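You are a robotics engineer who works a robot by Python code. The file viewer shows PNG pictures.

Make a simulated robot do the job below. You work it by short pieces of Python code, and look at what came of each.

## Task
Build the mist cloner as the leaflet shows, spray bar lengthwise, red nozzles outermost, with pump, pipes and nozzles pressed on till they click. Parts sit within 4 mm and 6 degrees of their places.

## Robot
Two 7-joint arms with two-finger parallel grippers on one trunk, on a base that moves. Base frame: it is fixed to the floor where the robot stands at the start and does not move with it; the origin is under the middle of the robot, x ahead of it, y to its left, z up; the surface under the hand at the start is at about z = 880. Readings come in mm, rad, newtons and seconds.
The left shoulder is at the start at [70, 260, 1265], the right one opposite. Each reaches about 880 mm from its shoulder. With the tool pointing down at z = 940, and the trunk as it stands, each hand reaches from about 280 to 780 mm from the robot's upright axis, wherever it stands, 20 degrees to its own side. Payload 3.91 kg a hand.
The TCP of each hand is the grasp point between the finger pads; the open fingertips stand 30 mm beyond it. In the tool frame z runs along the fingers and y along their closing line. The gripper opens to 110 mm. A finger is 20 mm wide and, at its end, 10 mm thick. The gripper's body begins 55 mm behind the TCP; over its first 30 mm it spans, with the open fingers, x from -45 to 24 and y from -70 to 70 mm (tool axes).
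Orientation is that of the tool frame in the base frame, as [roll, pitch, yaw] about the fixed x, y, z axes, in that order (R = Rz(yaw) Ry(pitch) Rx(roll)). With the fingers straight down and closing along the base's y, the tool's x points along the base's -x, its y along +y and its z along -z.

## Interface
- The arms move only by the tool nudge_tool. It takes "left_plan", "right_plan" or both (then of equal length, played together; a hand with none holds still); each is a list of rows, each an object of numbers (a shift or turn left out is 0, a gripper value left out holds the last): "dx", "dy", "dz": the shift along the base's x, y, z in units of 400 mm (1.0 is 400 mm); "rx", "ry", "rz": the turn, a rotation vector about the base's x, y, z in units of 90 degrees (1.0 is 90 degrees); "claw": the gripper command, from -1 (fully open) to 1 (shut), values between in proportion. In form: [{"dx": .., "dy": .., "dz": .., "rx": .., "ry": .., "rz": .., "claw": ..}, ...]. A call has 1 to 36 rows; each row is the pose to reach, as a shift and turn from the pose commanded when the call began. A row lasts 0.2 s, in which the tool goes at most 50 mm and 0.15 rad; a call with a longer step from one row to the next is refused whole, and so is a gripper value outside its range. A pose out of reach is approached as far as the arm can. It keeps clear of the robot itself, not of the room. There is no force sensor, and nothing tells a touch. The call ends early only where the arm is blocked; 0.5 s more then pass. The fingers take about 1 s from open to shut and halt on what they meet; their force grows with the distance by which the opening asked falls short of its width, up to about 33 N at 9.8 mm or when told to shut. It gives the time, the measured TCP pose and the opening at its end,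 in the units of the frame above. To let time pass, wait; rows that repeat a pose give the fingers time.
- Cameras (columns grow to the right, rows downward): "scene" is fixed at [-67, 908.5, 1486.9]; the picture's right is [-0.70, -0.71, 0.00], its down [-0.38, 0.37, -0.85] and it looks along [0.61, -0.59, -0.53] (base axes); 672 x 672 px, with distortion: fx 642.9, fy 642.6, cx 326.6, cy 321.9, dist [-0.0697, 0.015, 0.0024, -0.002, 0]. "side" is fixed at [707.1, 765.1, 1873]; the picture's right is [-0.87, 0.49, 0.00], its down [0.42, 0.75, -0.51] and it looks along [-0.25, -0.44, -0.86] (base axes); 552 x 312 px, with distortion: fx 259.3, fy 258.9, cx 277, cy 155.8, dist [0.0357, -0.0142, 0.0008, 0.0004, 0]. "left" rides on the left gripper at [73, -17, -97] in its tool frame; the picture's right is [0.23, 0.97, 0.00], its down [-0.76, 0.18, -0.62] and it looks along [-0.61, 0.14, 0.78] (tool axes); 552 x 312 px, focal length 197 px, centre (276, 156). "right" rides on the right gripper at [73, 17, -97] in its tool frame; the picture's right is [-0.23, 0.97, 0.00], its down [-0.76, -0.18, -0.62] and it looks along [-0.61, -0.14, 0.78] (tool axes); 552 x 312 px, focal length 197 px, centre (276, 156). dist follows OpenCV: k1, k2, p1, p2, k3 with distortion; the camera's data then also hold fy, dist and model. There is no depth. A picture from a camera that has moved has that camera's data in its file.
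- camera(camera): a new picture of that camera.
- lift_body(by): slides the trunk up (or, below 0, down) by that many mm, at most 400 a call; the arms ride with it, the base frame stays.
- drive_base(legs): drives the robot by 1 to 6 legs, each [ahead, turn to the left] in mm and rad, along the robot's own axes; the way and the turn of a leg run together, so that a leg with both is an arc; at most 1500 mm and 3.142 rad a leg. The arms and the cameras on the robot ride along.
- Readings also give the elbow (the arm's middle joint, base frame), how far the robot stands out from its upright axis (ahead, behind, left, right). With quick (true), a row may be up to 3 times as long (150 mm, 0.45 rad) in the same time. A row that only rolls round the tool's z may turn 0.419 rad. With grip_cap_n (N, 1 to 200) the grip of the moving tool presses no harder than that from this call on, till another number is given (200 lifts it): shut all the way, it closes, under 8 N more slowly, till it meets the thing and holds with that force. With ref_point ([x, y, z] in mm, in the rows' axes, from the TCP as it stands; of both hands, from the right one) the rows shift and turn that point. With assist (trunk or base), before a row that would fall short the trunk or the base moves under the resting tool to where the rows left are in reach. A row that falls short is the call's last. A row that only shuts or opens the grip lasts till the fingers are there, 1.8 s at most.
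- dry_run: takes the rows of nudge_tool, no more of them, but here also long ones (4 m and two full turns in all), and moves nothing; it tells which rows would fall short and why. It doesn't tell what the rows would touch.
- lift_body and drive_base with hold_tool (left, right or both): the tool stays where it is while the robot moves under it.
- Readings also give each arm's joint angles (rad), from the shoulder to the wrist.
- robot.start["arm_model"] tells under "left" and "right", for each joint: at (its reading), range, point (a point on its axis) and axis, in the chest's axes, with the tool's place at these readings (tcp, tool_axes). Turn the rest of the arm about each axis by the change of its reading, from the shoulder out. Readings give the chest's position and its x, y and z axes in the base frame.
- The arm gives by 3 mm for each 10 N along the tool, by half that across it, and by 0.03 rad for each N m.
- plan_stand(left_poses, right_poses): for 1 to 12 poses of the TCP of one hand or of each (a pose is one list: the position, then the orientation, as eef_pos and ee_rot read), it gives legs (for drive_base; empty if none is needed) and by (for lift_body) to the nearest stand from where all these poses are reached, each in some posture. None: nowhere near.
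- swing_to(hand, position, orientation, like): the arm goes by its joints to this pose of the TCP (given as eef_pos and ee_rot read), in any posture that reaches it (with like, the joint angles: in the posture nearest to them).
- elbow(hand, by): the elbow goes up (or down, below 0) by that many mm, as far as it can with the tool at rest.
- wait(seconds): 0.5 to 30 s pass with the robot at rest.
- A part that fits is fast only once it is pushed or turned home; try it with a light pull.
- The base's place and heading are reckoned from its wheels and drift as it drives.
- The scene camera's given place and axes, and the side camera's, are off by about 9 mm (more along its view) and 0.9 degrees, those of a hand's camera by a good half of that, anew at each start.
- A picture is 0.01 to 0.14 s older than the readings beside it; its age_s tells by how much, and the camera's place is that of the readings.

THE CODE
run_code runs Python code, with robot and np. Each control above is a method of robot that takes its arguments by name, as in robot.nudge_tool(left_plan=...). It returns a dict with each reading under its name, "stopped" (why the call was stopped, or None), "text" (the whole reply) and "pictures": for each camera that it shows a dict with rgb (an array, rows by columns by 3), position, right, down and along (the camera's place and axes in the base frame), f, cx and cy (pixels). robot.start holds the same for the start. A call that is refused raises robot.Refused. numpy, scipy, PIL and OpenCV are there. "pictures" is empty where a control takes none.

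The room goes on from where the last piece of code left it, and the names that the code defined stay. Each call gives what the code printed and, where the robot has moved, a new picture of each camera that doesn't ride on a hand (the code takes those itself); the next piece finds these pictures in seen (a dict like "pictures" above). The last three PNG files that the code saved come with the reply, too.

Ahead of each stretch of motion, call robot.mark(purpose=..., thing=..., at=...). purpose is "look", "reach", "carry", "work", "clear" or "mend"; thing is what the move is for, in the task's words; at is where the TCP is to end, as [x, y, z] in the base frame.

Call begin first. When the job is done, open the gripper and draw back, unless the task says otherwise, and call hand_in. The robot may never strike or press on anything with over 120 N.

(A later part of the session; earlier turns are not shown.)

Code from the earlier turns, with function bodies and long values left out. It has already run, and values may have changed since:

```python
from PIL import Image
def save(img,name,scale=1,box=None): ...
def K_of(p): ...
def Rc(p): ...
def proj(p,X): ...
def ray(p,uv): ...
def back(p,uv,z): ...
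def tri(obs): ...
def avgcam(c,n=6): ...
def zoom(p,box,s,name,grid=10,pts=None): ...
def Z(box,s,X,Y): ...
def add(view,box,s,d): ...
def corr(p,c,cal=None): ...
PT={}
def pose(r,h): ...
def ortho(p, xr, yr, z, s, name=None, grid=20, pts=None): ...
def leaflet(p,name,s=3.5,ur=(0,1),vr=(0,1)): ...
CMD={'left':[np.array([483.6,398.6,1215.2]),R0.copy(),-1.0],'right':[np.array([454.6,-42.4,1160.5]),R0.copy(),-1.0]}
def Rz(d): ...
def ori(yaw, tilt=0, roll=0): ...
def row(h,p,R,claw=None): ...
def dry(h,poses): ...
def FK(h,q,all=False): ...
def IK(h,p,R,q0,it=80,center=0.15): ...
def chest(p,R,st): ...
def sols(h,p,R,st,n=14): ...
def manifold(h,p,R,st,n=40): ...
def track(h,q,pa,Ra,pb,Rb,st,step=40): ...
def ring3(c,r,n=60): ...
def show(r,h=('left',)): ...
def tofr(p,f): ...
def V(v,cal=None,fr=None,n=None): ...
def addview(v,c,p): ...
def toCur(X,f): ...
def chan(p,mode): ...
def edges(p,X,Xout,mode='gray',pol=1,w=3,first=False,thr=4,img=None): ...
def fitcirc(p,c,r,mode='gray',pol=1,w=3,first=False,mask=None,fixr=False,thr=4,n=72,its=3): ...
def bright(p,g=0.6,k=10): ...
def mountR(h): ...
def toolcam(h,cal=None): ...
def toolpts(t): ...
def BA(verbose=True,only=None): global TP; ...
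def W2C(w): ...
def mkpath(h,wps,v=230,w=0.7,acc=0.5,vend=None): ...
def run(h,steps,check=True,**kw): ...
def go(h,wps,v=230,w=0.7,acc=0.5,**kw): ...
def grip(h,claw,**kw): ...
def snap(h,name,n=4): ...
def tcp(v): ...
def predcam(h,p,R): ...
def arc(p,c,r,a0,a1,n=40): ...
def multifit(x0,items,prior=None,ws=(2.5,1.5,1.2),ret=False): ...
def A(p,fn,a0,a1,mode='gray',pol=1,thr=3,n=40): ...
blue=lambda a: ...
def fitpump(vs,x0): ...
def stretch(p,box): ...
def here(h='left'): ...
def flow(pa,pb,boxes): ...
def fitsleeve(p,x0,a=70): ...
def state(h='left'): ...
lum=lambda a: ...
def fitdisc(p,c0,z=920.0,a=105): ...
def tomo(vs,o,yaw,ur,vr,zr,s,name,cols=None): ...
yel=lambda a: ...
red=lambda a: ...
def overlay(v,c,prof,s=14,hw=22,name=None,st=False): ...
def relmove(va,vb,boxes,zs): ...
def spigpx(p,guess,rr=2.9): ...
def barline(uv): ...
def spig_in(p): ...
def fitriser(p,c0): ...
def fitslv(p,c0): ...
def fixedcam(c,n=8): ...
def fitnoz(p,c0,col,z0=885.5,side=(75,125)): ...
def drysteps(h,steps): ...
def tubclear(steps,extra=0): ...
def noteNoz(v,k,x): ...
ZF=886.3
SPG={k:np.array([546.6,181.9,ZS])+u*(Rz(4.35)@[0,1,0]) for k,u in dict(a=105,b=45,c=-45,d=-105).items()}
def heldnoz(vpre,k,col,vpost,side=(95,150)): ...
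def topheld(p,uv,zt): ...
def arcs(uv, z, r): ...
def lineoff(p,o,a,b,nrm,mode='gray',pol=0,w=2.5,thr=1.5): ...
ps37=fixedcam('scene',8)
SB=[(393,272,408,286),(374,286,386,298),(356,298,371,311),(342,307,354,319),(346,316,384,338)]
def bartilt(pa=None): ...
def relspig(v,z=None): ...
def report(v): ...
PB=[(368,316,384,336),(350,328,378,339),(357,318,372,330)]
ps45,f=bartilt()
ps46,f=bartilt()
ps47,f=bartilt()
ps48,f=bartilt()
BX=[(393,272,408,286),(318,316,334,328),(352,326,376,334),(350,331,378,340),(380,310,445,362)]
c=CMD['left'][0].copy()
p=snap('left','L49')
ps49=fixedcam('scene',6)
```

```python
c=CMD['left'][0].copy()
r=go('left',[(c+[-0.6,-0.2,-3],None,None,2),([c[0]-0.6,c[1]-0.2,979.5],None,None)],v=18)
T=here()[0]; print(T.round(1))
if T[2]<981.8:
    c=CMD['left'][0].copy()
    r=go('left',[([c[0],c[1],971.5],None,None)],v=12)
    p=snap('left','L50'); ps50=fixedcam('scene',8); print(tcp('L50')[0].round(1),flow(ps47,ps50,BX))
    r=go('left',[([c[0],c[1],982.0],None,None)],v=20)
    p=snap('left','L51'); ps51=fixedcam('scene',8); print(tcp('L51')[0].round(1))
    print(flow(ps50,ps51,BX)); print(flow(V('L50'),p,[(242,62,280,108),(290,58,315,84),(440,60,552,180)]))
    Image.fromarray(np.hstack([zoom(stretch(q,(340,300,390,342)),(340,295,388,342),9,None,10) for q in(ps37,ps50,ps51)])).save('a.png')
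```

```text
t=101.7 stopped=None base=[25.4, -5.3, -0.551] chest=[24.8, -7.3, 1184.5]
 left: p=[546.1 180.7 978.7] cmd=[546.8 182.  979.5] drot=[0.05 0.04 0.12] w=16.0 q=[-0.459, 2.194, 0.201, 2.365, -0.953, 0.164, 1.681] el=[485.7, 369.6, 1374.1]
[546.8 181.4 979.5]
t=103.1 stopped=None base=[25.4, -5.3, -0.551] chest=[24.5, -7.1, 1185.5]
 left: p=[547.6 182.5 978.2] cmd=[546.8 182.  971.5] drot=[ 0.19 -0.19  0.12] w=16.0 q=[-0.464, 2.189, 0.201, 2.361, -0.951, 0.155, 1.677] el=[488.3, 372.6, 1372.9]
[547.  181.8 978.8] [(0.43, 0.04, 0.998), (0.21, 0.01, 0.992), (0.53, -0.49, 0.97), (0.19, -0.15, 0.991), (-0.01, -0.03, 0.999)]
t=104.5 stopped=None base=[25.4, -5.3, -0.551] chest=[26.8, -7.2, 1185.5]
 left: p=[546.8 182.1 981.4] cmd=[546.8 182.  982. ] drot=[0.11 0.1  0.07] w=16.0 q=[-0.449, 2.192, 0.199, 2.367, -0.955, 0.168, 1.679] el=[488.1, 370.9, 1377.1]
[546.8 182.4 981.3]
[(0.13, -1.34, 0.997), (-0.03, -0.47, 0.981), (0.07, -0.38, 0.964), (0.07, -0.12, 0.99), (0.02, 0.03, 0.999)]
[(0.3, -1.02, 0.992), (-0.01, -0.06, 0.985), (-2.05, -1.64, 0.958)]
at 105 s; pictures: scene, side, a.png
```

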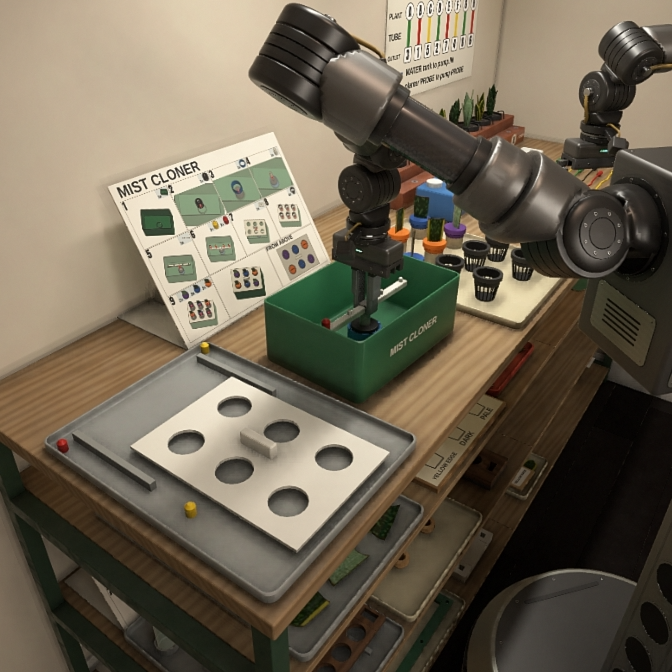

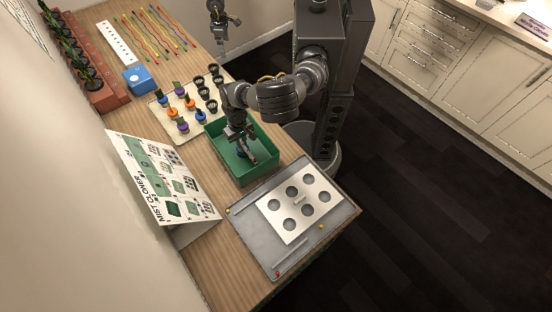

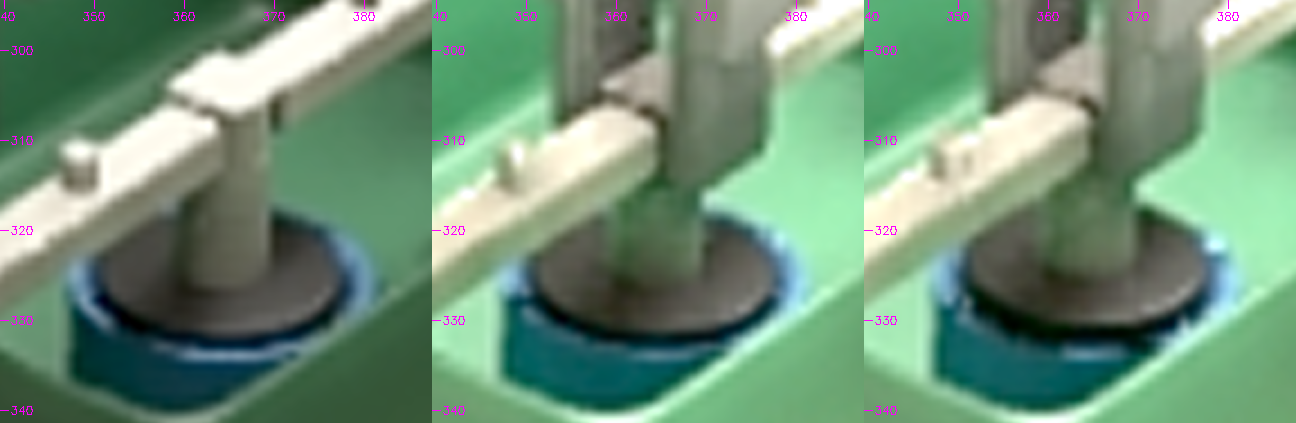

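```python
c=CMD['left'][0].copy(); Rt=CMD['left'][1]
r=go('left',[([547.2,182.2,1004],None,None,0),([547.2,182.2,979.5],None,None,0,30)],v=45)
T=here()[0]; print(T.round(1)); ps52=fixedcam('scene',6); print(flow(ps50,ps52,BX))
if T[2]<981.8:
    c=CMD['left'][0].copy()
    r=run('left',[(c,Rt,W2C(25))]*2,check=False)
    ps53=fixedcam('scene',6); print('rest',flow(ps37,ps53,[BX[0],BX[2]]))
    r=go('left',[([547,182,955],None,None)],v=40); T=here()[0]; print(T.round(1))
    p=snap('left','L53'); zoom(bright(p,0.7,7),(230,50,330,190),6,'b.png',10)
    ps54=fixedcam('scene',6); zoom(ps54,(310,265,412,345),10,'a.png',10)
```

```text
t=106.7 stopped=None base=[25.4, -5.3, -0.551] chest=[26.6, -7.1, 1185.7]
 left: p=[547.1 181.8 979. ] cmd=[547.2 182.2 979.5] drot=[0.28 0.11 0.07] w=16.0 q=[-0.461, 2.196, 0.201, 2.361, -0.951, 0.166, 1.679] el=[489.7, 371.5, 1379.2]
[546.7 181.9 979.4]
[(-0.15, -0.59, 0.997), (-0.11, -0.48, 0.975), (0.37, -0.34, 0.973), (0.25, -0.14, 0.989), (0.02, 0.0, 0.998)]
t=107.5 stopped=None base=[25.4, -5.3, -0.551] chest=[26.5, -7.2, 1185.6]
 left: p=[545.8 179.8 977.2] cmd=[547.2 182.2 979.5] drot=[ 0.   -0.03  0.12] w=24.9 q=[-0.464, 2.194, 0.201, 2.365, -0.948, 0.157, 1.682] el=[491.3, 368.7, 1377.2]
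rest [(0.23, -0.83, 0.994), (1.0, -0.78, 0.8)]
t=108.9 stopped=None base=[25.4, -5.3, -0.551] chest=[26.6, -7.5, 1185.6]
 left: p=[546.1 181.5 954.5] cmd=[547. 182. 955.] drot=[0.11 0.1  0.12] w=24.9 q=[-0.545, 2.18, 0.202, 2.356, -0.92, 0.087, 1.674] el=[499.2, 366.2, 1359.9]
[546.6 181.6 955.3]
at 109 s; pictures: scene, side, b.png, a.png
```

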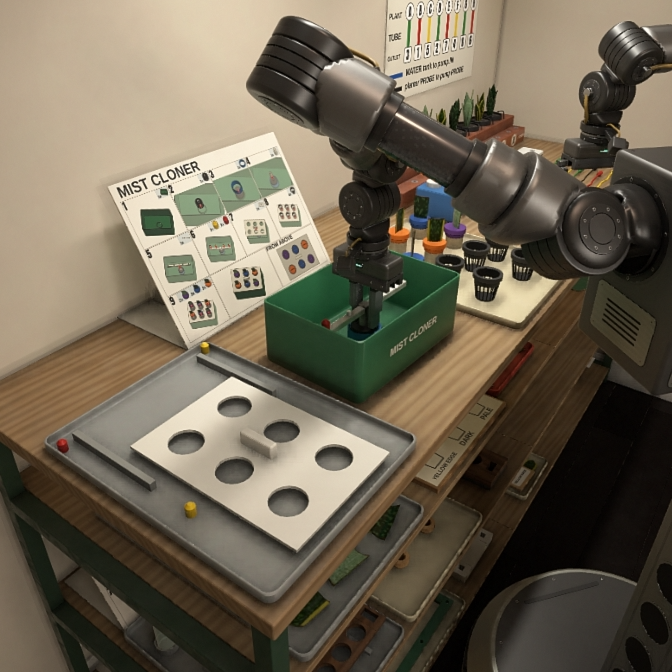

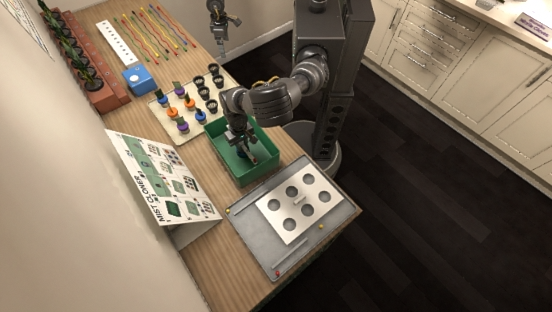

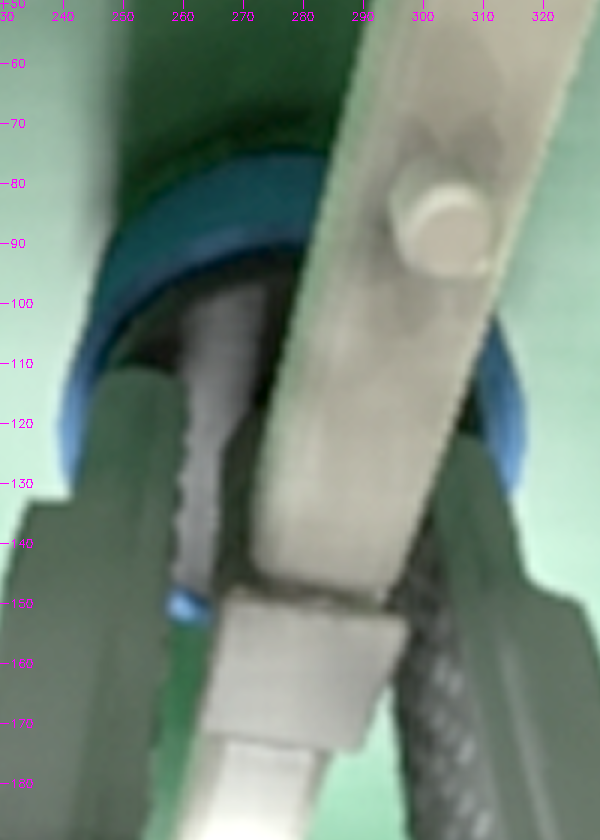

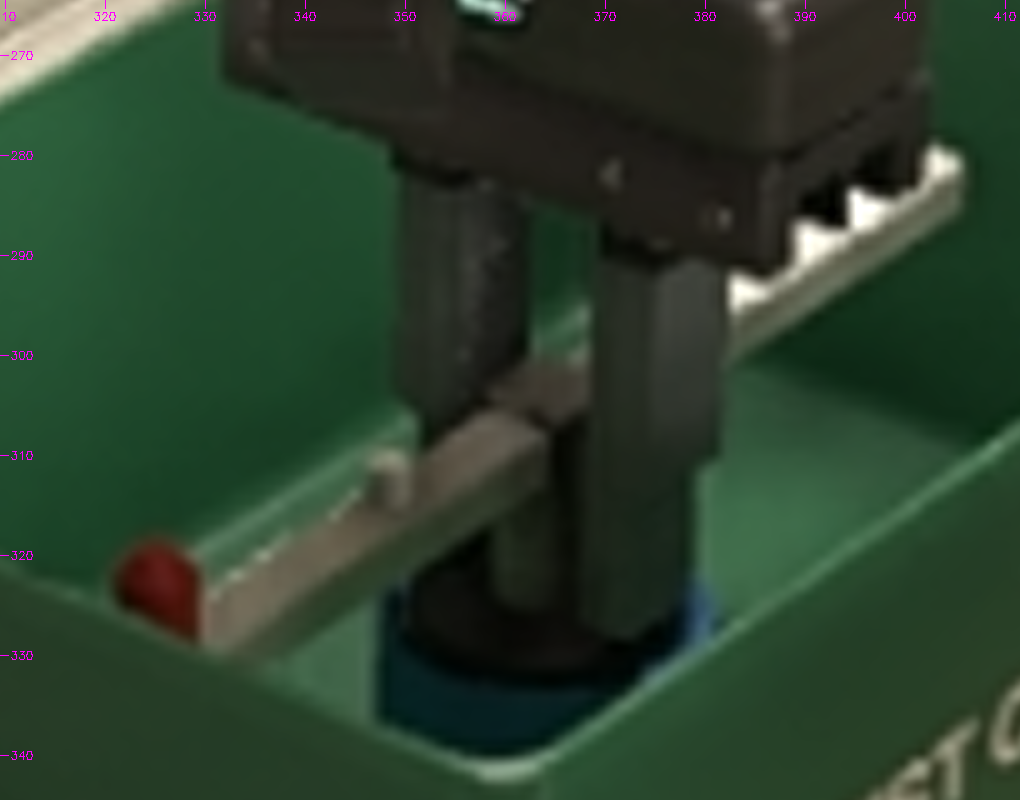

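```python
BY=[(318,316,334,328),(330,318,352,331),(386,292,406,301),(380,310,445,362)]
r=go('left',[([547,182,945.5],None,None)],v=10); T=here()[0]; print(T.round(1))
p=snap('left','L55'); ps55=fixedcam('scene',8); print(flow(ps54,ps55,BY)); print(flow(V('L53'),p,[(292,70,316,100),(262,145,298,178),(240,70,280,105)]))
zoom(ps55,(310,265,412,345),10,'a.png',10)
```

```text
t=110.7 stopped=None base=[25.4, -5.3, -0.551] chest=[24.6, -6.3, 1185.6]
 left: p=[546.6 182.7 950.5] cmd=[547.  182.  945.5] drot=[-0.05 -0.1   0.01] w=24.9 q=[-0.559, 2.178, 0.204, 2.349, -0.915, 0.079, 1.667] el=[500.7, 365.1, 1356.6]
[546.4 182.2 951.9]
[(-0.05, 0.17, 0.982), (0.08, 0.25, 0.991), (-0.67, 1.8, 0.965), (0.01, 0.02, 0.999)]
[(0.4, 1.93, 0.926), (0.17, 1.9, 0.982), (-0.94, 2.46, 0.987)]
at 111 s; pictures: scene, side, a.png
```

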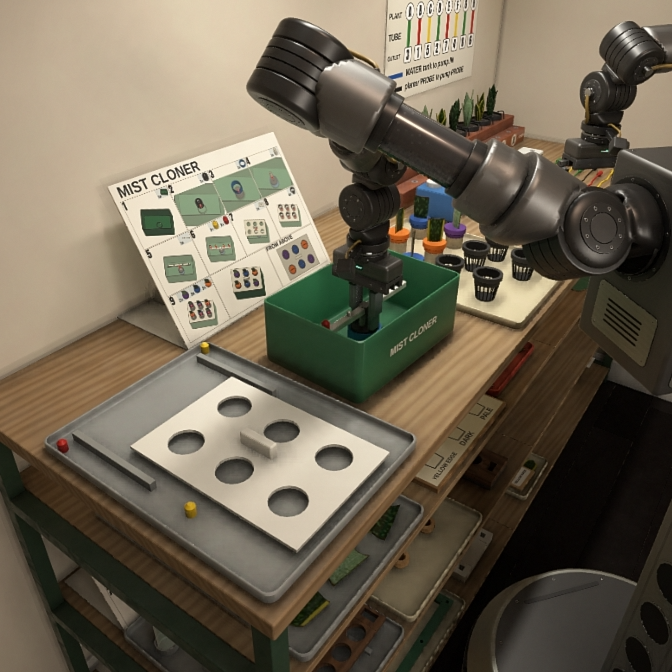

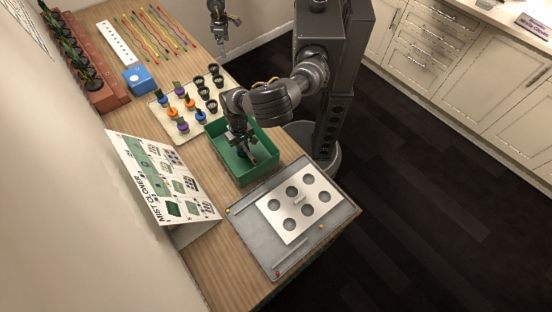

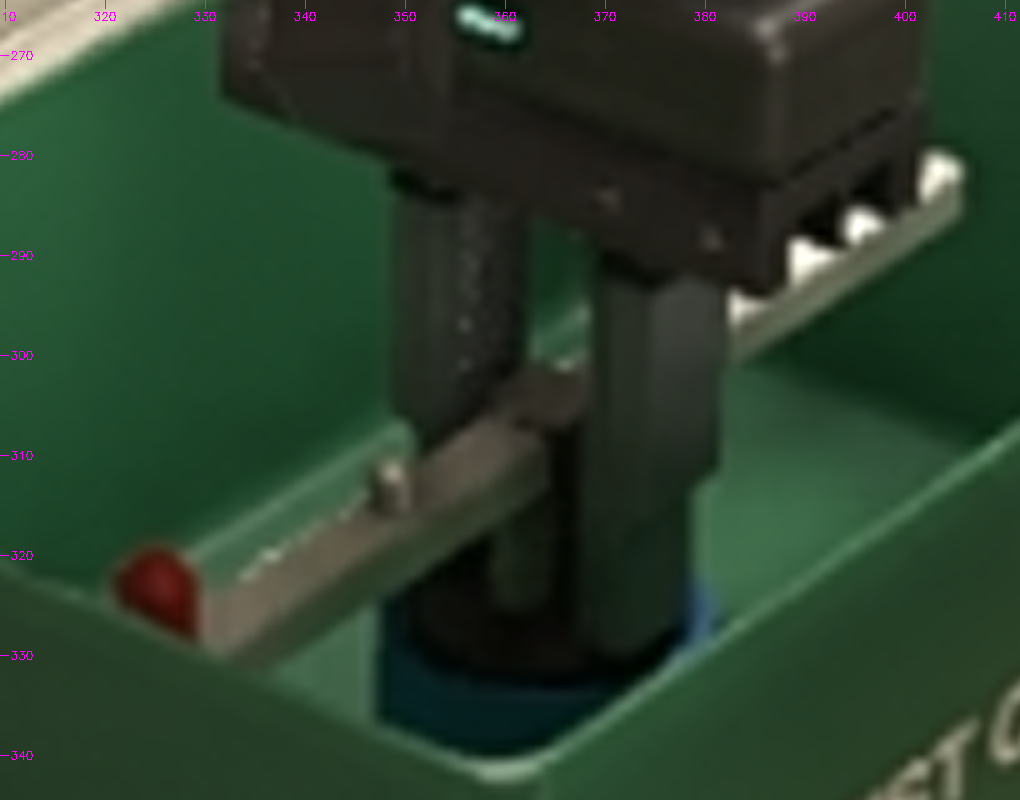

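```python
r=go('left',[([547,182,941],None,None)],v=10); T=here()[0]; print(T.round(1))
p=snap('left','L56'); ps56=fixedcam('scene',8); print(flow(ps55,ps56,BY+[(366,278,386,292)])); print(flow(V('L55'),p,[(292,70,316,100),(262,145,298,178),(240,70,280,105),(440,60,552,180),(20,20,110,150)]))
save(p['rgb'],'b.png',2)
```

```text
t=111.8 stopped=None base=[25.4, -5.3, -0.551] chest=[21.7, -6.2, 1185.4]
 left: p=[546.6 182.6 950.4] cmd=[547. 182. 941.] drot=[-0.05 -0.1   0.01] w=24.9 q=[-0.56, 2.176, 0.202, 2.346, -0.915, 0.079, 1.663] el=[504.9, 365.3, 1355.1]
[546.4 182.1 951.9]
[(-0.01, -0.01, 0.991), (0.2, -0.21, 0.988), (0.01, 0.04, 1.0), (0.01, -0.02, 0.998), (-0.01, -0.02, 0.983)]
[(-0.04, 0.01, 0.998), (0.0, -0.02, 1.0), (-0.0, -0.03, 1.0), (-0.07, 0.05, 1.0), (-0.65, 0.14, 0.995)]
at 112 s; pictures: scene, side, b.png
```

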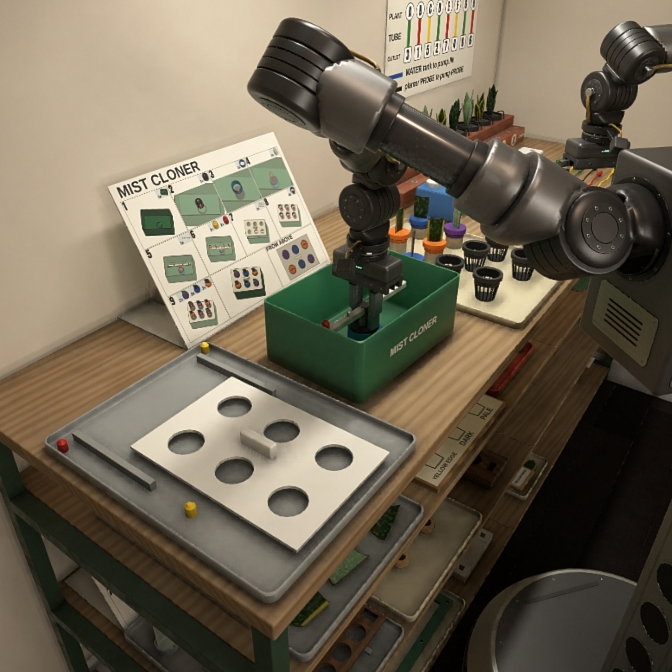

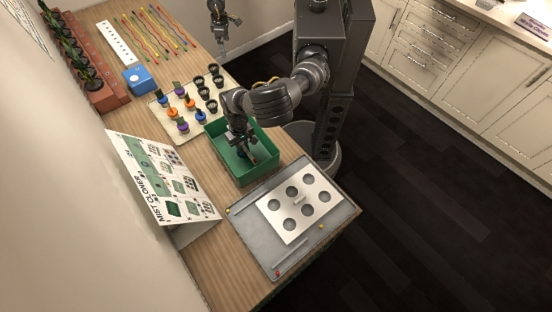

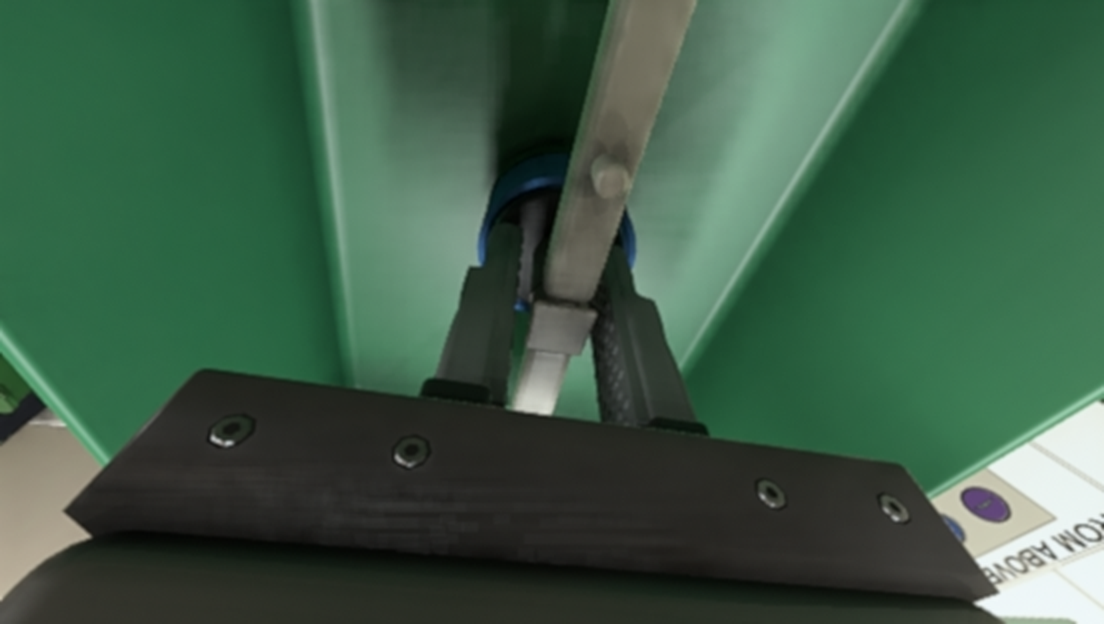

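```python
r=go('left',[([547,182,956],None,None)],v=25); T=here()[0]; print(T.round(1))
p=snap('left','L57'); ps57=fixedcam('scene',8); BZ=[(319,317,329,324),(342,307,354,319),(400,277,408,287)]
print('vs rest',flow(ps54,ps57,BZ),'vs pressed',flow(ps56,ps57,BZ[:2])); print(flow(V('L53'),p,[(292,70,316,100),(262,145,298,178),(240,70,280,105),(440,60,552,180)]))
Image.fromarray(np.hstack([zoom(stretch(q,(316,300,392,342)),(316,295,392,342),5.7,None,10) for q in(ps54,ps56,ps57)])).save('a.png')
```

```text
t=113.4 stopped=None base=[25.4, -5.3, -0.551] chest=[25.7, -7.4, 1186.1]
 left: p=[547.6 182.5 955.1] cmd=[547. 182. 956.] drot=[0.11 0.04 0.01] w=24.9 q=[-0.538, 2.18, 0.201, 2.353, -0.922, 0.094, 1.669] el=[500.1, 365.1, 1360.3]
[548.2 182.8 955.9]
vs rest [(-0.14, 0.5, 0.968), (-0.49, 0.38, 0.935), (-0.8, 0.37, 0.934)] vs pressed [(-0.1, -0.03, 0.916), (-0.38, 0.17, 0.955)]
[(-4.64, -2.45, 0.904), (-1.31, -2.79, 0.919), (-2.31, -0.55, 0.988), (-1.15, -5.84, 0.999)]
at 113 s; pictures: scene, side, a.png
```

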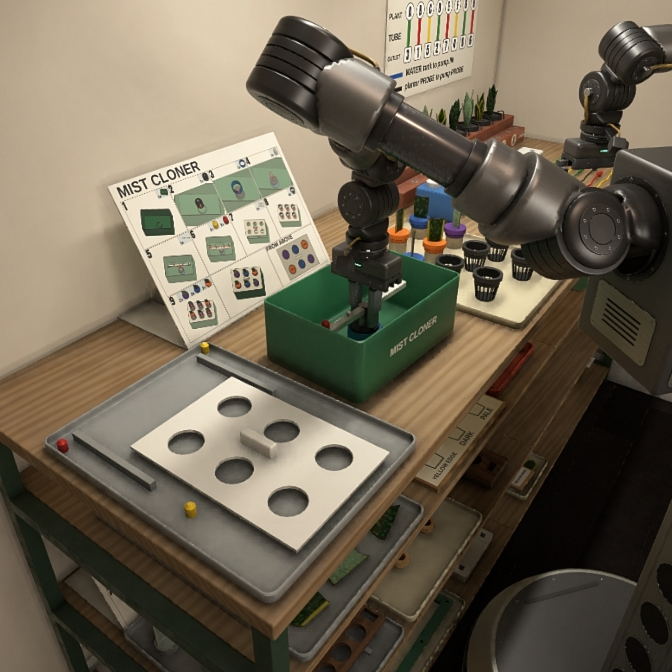

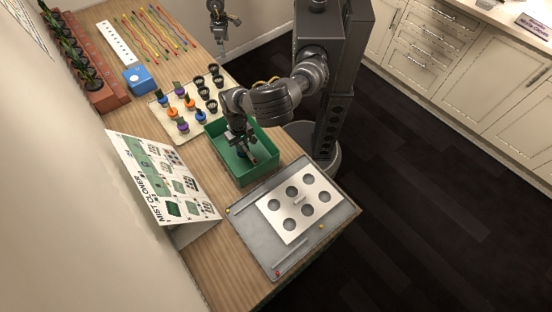

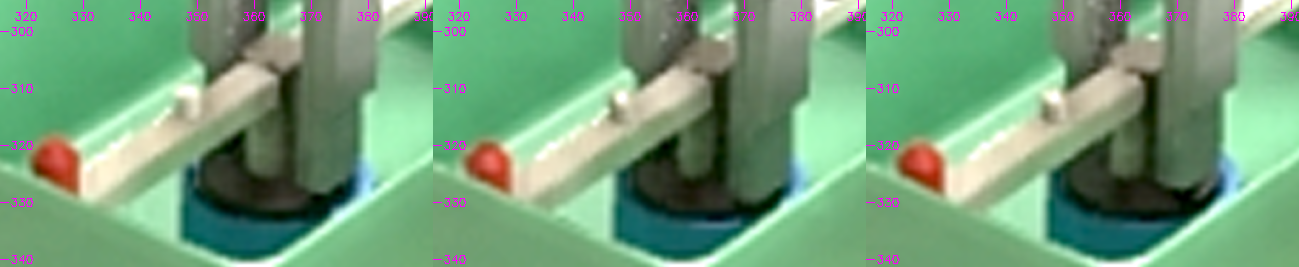

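```python
c=np.array([546.4,181.8,956.]); Rt=CMD['left'][1]
r=run('left',[(c,Rt,W2C(22)),(c,Rt,1.0)],check=False)
p=snap('left','L58'); T=tcp('L58')[0]; ps58=fixedcam('scene',8); print(T.round(1))
r=go('left',[([c[0],c[1],T[2]+3.5],None,None)],v=15)
p=snap('left','L59'); print(tcp('L59')[0].round(1)); ps59=fixedcam('scene',8)
print(flow(ps58,ps59,BZ[:2]+[(352,326,376,334)])); print(flow(V('L58'),p,[(292,70,316,100),(240,70,280,105),(440,60,552,180)]))
```

```text
t=114.2 stopped=None base=[25.4, -5.3, -0.551] chest=[26.0, -7.4, 1186.1]
 left: p=[547.3 181.4 954.3] cmd=[546.4 181.8 956. ] drot=[0.11 0.04 0.01] w=16.8 q=[-0.541, 2.182, 0.201, 2.358, -0.92, 0.087, 1.676] el=[501.7, 367.6, 1362.7]
[547.4 181.3 954.3]
t=114.8 stopped=None base=[25.4, -5.3, -0.551] chest=[27.5, -7.6, 1184.7]
 left: p=[547.3 181.5 954.3] cmd=[546.4 181.8 957.8] drot=[0.11 0.04 0.01] w=16.8 q=[-0.541, 2.182, 0.201, 2.36, -0.92, 0.087, 1.676] el=[497.3, 369.0, 1358.9]
[547.4 181.4 954.4]
[(0.05, 0.01, 0.997), (0.14, -0.05, 0.98), (-0.02, 0.01, 0.999)]
[(-0.01, 0.03, 1.0), (-0.01, 0.03, 1.0), (0.01, 0.02, 1.0)]
at 115 s; pictures: scene, side
```

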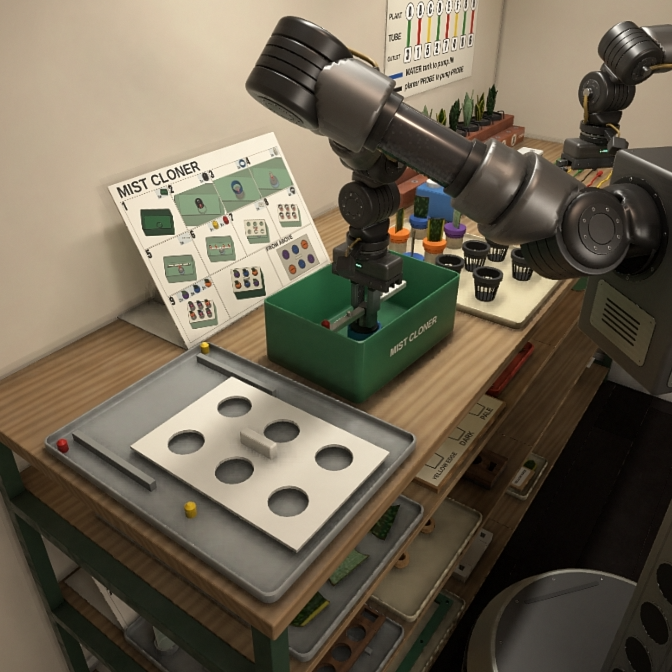

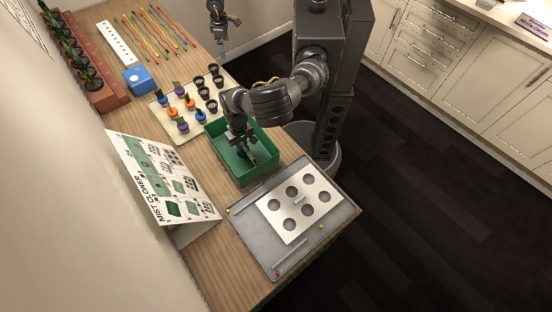

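```python
robot.mark(purpose='clear',thing='riser pipe',at=[546,182,1015])
c=CMD['left'][0].copy(); Rt=CMD['left'][1]
r=run('left',[(c,Rt,W2C(28))]*2,check=False)
robot.mark(purpose='work',thing='red nozzle',at=[538.5,286.6,993])
r=go('left',[([c[0],c[1],1022],None,None,18),([538.4,287,1022],None,W2C(26),14),([538.4,287,993.5],None,None,0,60)],v=150)
p=snap('left','L60'); T,R=tcp('L60'); ps60=fixedcam('scene',8); print(T.round(1),flow(ps37,ps60,SB[:4]+PB))
tp=back(p,[(276,140)],975); zoom(bright(p,0.8,4),(240,95,315,200),9,'b.png',10,pts=proj(p,np.r_[ring3(SPG['a']-[0,0,7],6.8,20),ring3(SPG['a']+[0,0,10],2.8,12)]))
zoom(ps60,(305,265,420,345),11,'a.png',10,pts=proj(ps60,list(SPG.values())))
```

```text
t=115.8 stopped=None base=[25.3, -5.3, -0.551] chest=[25.6, -6.6, 1187.0]
 left: p=[546.2 181.8 955.1] cmd=[546.4 181.8 957.8] drot=[0.11 0.04 0.01] w=28.0 q=[-0.534, 2.18, 0.201, 2.361, -0.922, 0.093, 1.677] el=[500.5, 366.0, 1360.7]
t=118.3 stopped=None base=[25.4, -5.3, -0.551] chest=[25.3, -6.5, 1187.0]
 left: p=[540.4 286.  991.5] cmd=[538.4 287.  993.5] drot=[-0.22 -0.17  0.18] w=26.1 q=[0.147, 1.991, -0.286, 2.33, -1.19, 0.215, 1.337] el=[411.4, 469.7, 1331.2]
[540.2 286.2 991.8] [(0.27, -0.27, 0.999), (-0.01, -0.06, 0.999), (-0.03, -0.02, 0.999), (-0.01, 0.11, 0.995), (-0.06, -0.16, 0.99), (-0.01, -0.13, 0.983), (-0.08, -0.05, 0.991)]
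at 118 s; pictures: scene, side, b.png, a.png
```

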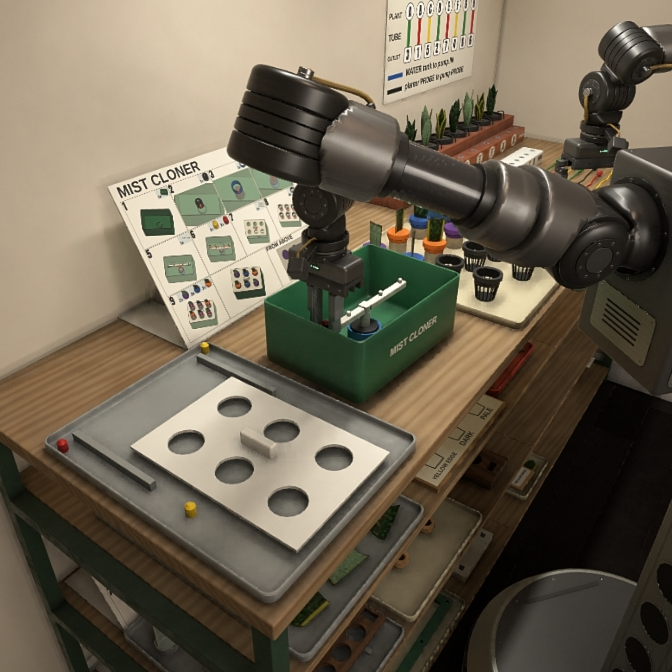

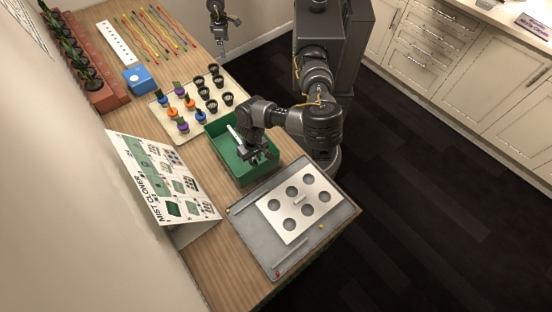

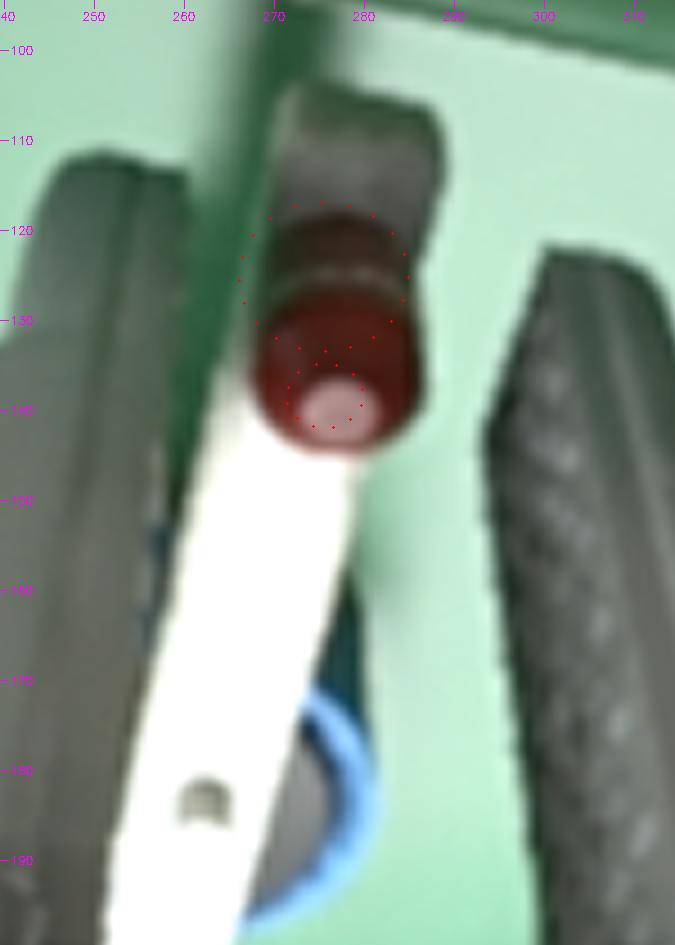

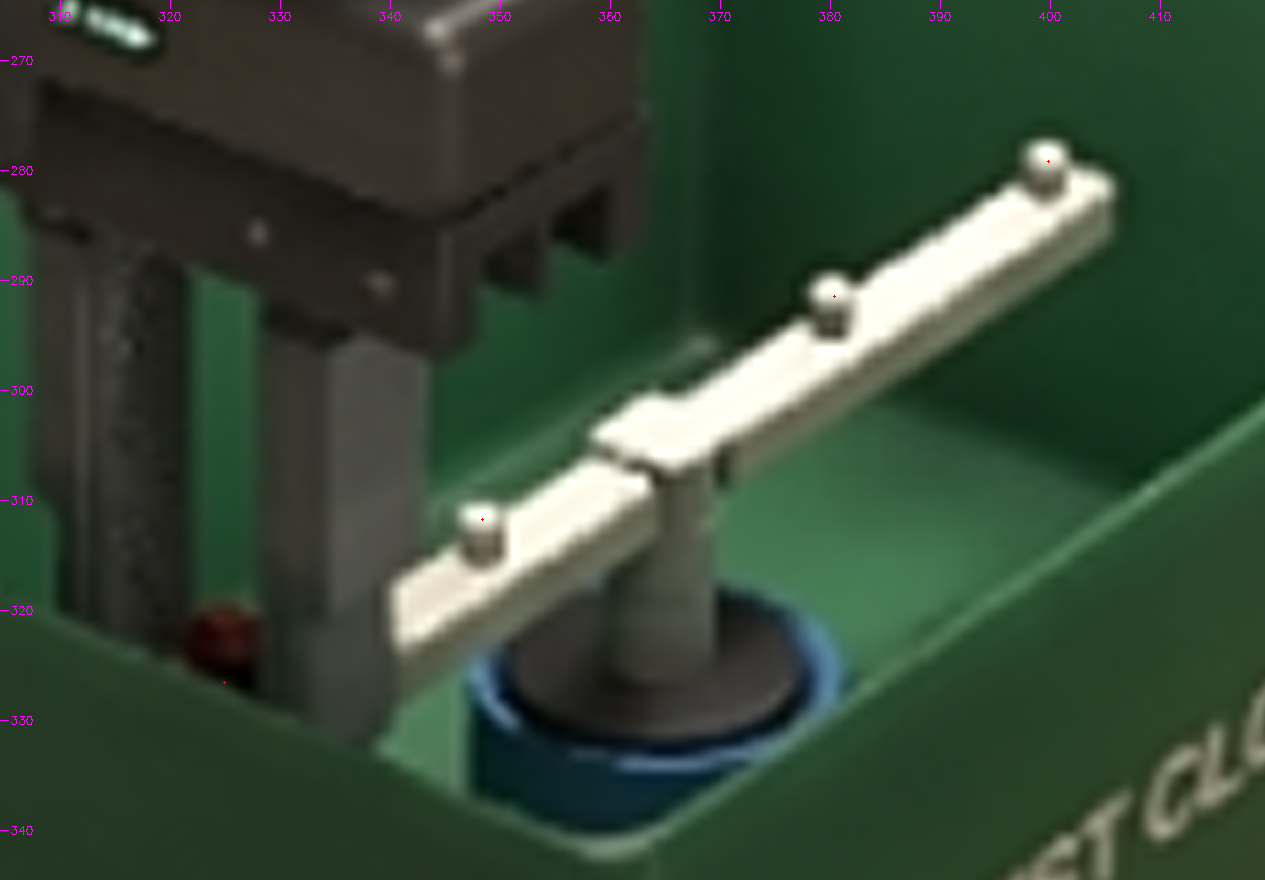

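```python
c=CMD['left'][0].copy(); Rt=CMD['left'][1]
r=run('left',[(c+[0,0,-0.5],Rt,1.0)],check=False)
p=snap('left','L61'); T=tcp('L61')[0]; ps61=fixedcam('scene',6); print(T.round(1),flow(ps60,ps61,SB[:4]))
r=go('left',[([c[0],c[1],T[2]+4.5],None,None)],v=12)
p=snap('left','L62'); ps62=fixedcam('scene',6); print(tcp('L62')[0].round(1),flow(ps60,ps62,SB[:4]+PB))
print(flow(V('L61'),p,[(272,100,292,116),(266,130,288,147)]))
Image.fromarray(np.hstack([zoom(bright(V(v),0.7,8),(258,96,296,152),11,None,10) for v in('L61','L62')])).save('b.png')
```

```text
t=118.8 stopped=None base=[25.4, -5.3, -0.551] chest=[25.2, -6.5, 1187.0]
 left: p=[540.6 286.1 991.4] cmd=[538.4 287.  993. ] drot=[-0.22 -0.17  0.18] w=13.0 q=[0.147, 1.99, -0.286, 2.33, -1.19, 0.215, 1.335] el=[411.4, 469.7, 1331.2]
[540.4 286.3 991.7] [(0.15, 0.11, 0.998), (0.13, 0.02, 0.998), (0.02, 0.01, 1.0), (-0.15, -0.03, 0.993)]
t=119.5 stopped=None base=[25.4, -5.3, -0.551] chest=[25.5, -6.6, 1186.9]
 left: p=[539.2 286.  992.9] cmd=[538.4 287.  996.2] drot=[-0.17  0.02 -0.05] w=12.9 q=[0.15, 1.995, -0.286, 2.33, -1.19, 0.223, 1.335] el=[408.0, 471.2, 1332.4]
[539.4 286.2 993.2] [(0.08, 0.81, 0.997), (0.16, 0.31, 0.995), (0.23, -0.1, 0.997), (0.17, -0.51, 0.985), (0.0, -0.03, 0.999), (-0.03, -0.03, 0.997), (0.04, -0.05, 0.988)]
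[(-0.03, -0.23, 0.998), (-0.02, 0.01, 0.999)]
at 120 s; pictures: scene, side, b.png
```

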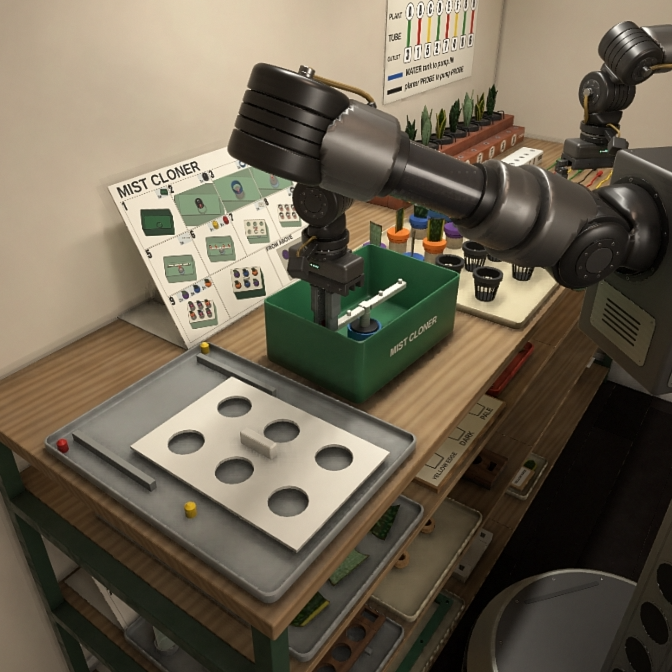

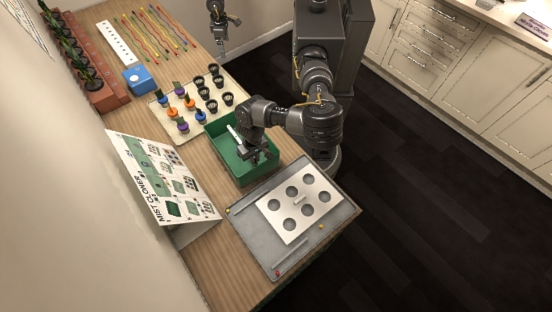

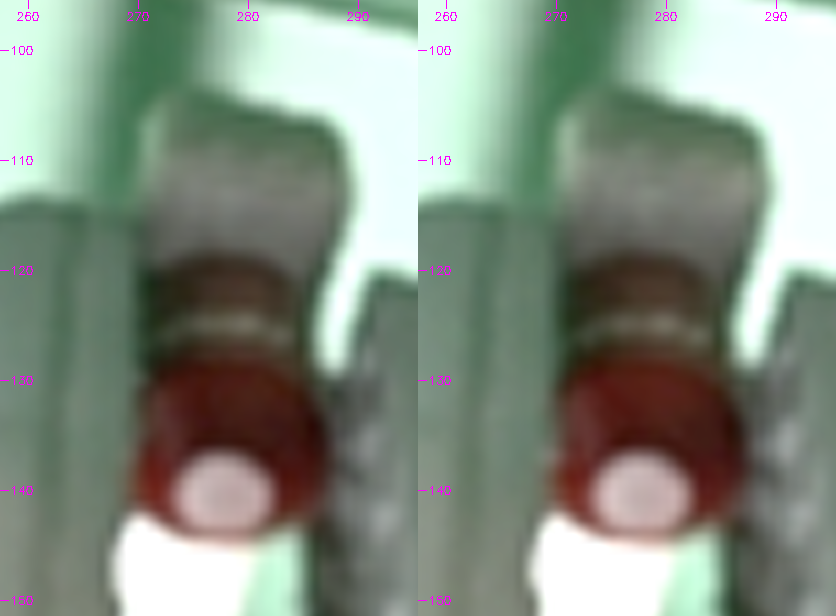

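```python
robot.mark(purpose='clear',thing='red nozzle',at=[538,287,1045])
c=CMD['left'][0].copy(); Rt=CMD['left'][1]
r=run('left',[(c+[0,0,-2.5],Rt,W2C(20)),(c+[0,0,-2.5],Rt,W2C(26))],check=False)
y=PT['yB_b']; robot.mark(purpose='reach',thing='yellow nozzle',at=[442,623,920])
st=mkpath('left',[([c[0],c[1],1052],None,None,30),([525,420,1052],None,None,90),([y[0],y[1],985],ori(-82.4),None,45),([y[0],y[1],940],None,None,5,130),([y[0],y[1],921.5],None,None,0,50)]); print(tubclear(st))
r=run('left',st)
if r:
    p=snap('left','L63'); T,R=tcp('L63'); x,info=fitnoz(p,y,yel,ZF); print(x.round(1),info,(R.T@(np.array([x[0],x[1],ZF])-T)).round(2))
    zoom(p,(235,90,320,160),12,'a.png',10,pts=proj(p,np.r_[ring3((x[0],x[1],x[3]),x[2],24),ring3((x[0],x[1],x[4]),x[2],24)]))
```

```text
t=120.3 stopped=None base=[25.4, -5.3, -0.551] chest=[25.4, -6.6, 1187.0]
 left: p=[538.4 286.9 992.2] cmd=[538.4 287.  993.7] drot=[-0.29  0.07  0.24] w=26.0 q=[0.155, 1.993, -0.293, 2.328, -1.189, 0.222, 1.332] el=[408.0, 471.2, 1332.4]
19.0
t=123.8 stopped=None base=[25.4, -5.3, -0.551] chest=[25.1, -6.6, 1187.1]
 left: p=[442.7 621.7 919.5] cmd=[442.2 623.5 921.5] drot=[-0.05 -0.04 -0.2 ] w=26.0 q=[0.859, 2.213, -1.655, 1.653, -0.857, 0.349, 0.232] el=[256.5, 535.0, 1315.1]
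[442.1 622.5   6.5 886.3 900.3] [(40, -0.02), (20, -0.03), (20, -0.01)] [ 0.32 -0.68 34.1 ]
at 124 s; pictures: scene, side, a.png
```

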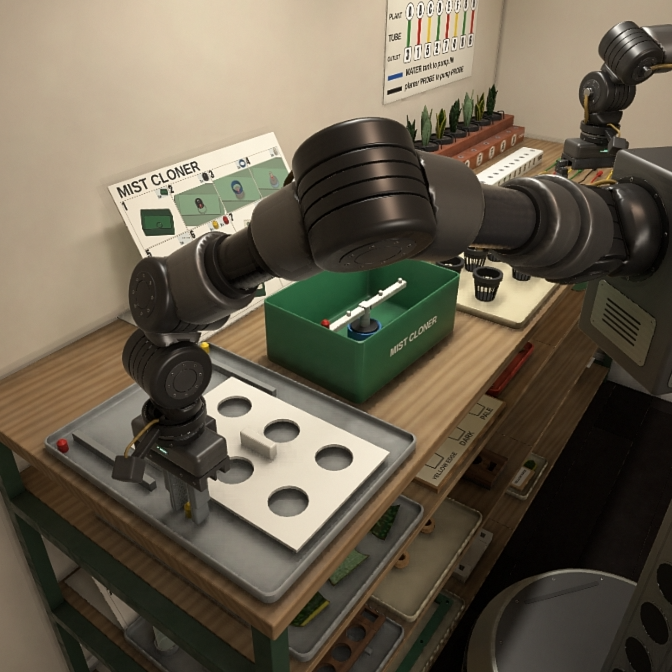

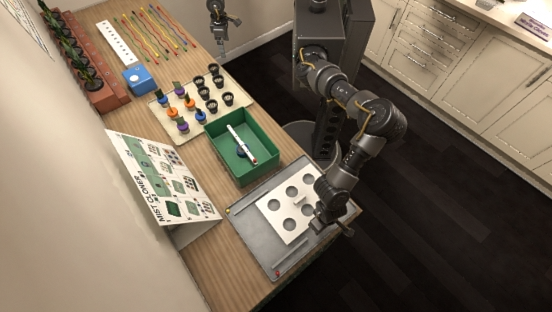

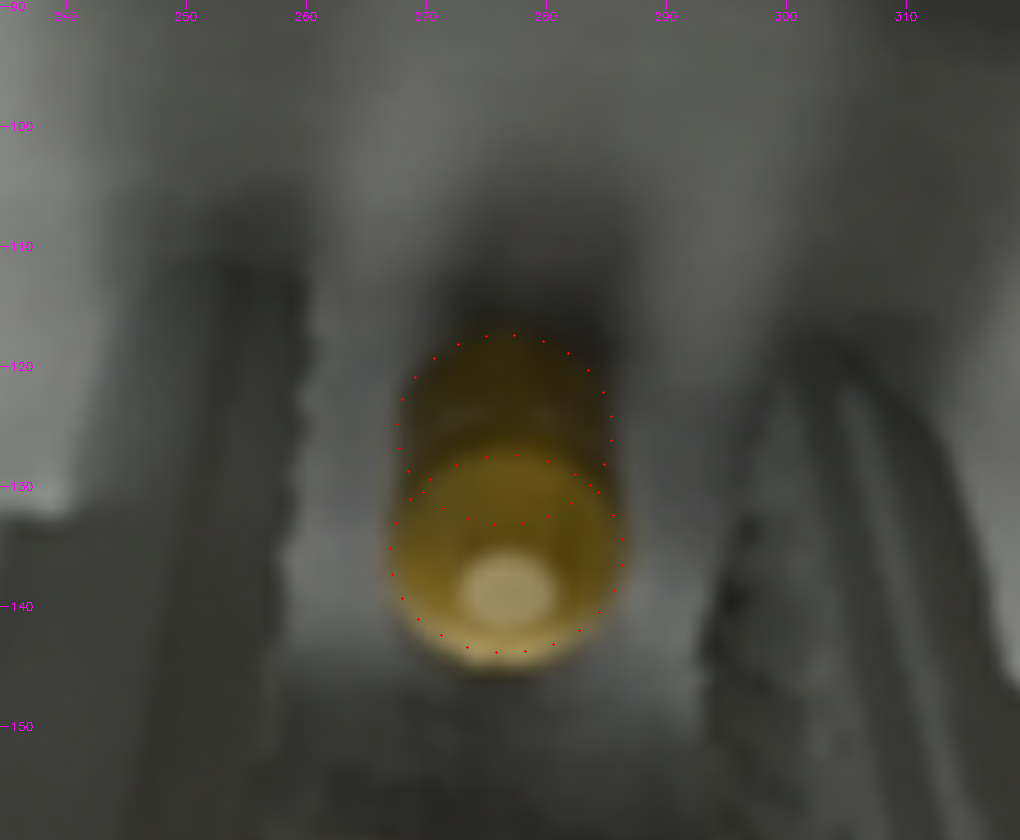

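```python
h0=R.T@(np.array([x[0],x[1],ZF])-T); noteNoz('L63','yB',x)
r=grip('left',1.0)
p=snap('left','L64'); fl=flow(V('L63'),p,[(270,133,284,148)]); print(fl)
held=np.array([h0[0]-fl[0][1]*0.85,0.1,h0[2]]); print(held)
Rt=ori(-85.7); tg=SPG['b']+[0,0,18]-Rt@held
robot.mark(purpose='carry',thing='yellow nozzle',at=(tg-[0,0,25]).round().tolist())
c=CMD['left'][0].copy()
st=mkpath('left',[([c[0],c[1],985],None,None,45,150),([525,420,1056],None,None,90),([tg[0],tg[1],1056],Rt,None,25),(tg,None,None,0,60)]); print(tubclear(st,5),len(st))
r=run('left',st)
if r:
    p=snap('left','L65'); T,R=tcp('L65'); print('nozzle',(T+R@held).round(1),SPG['b'].round(1))
    zoom(p,(245,85,310,155),14,'a.png',10,pts=proj(p,np.r_[ring3(SPG['b'],2.9,16),ring3(T+R@held,6.8,24)]))
```

```text
t=124.6 stopped=None base=[25.4, -5.3, -0.551] chest=[25.3, -6.4, 1187.1]
 left: p=[442.  622.5 919.3] cmd=[442.2 623.5 921.5] drot=[-0.07  0.08 -0.2 ] w=12.7 q=[0.86, 2.211, -1.656, 1.653, -0.857, 0.347, 0.232] el=[256.5, 535.0, 1315.1]
[(0.32, 1.58, 0.96)]
[-1.01927714  0.1        34.09581355]
26.5 16
t=128.2 stopped=None base=[25.4, -5.3, -0.551] chest=[25.2, -6.5, 1186.5]
 left: p=[ 542.9  227.3 1015.3] cmd=[ 543.   227.8 1017.6] drot=[-0.2   0.31  0.07] w=12.7 q=[-0.141, 2.122, 0.019, 2.361, -1.072, 0.284, 1.532] el=[439.4, 422.3, 1380.1]
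nozzle [543.2 225.8 981.3] [543.2 226.8 965.5]
at 128 s; pictures: scene, side, a.png
```

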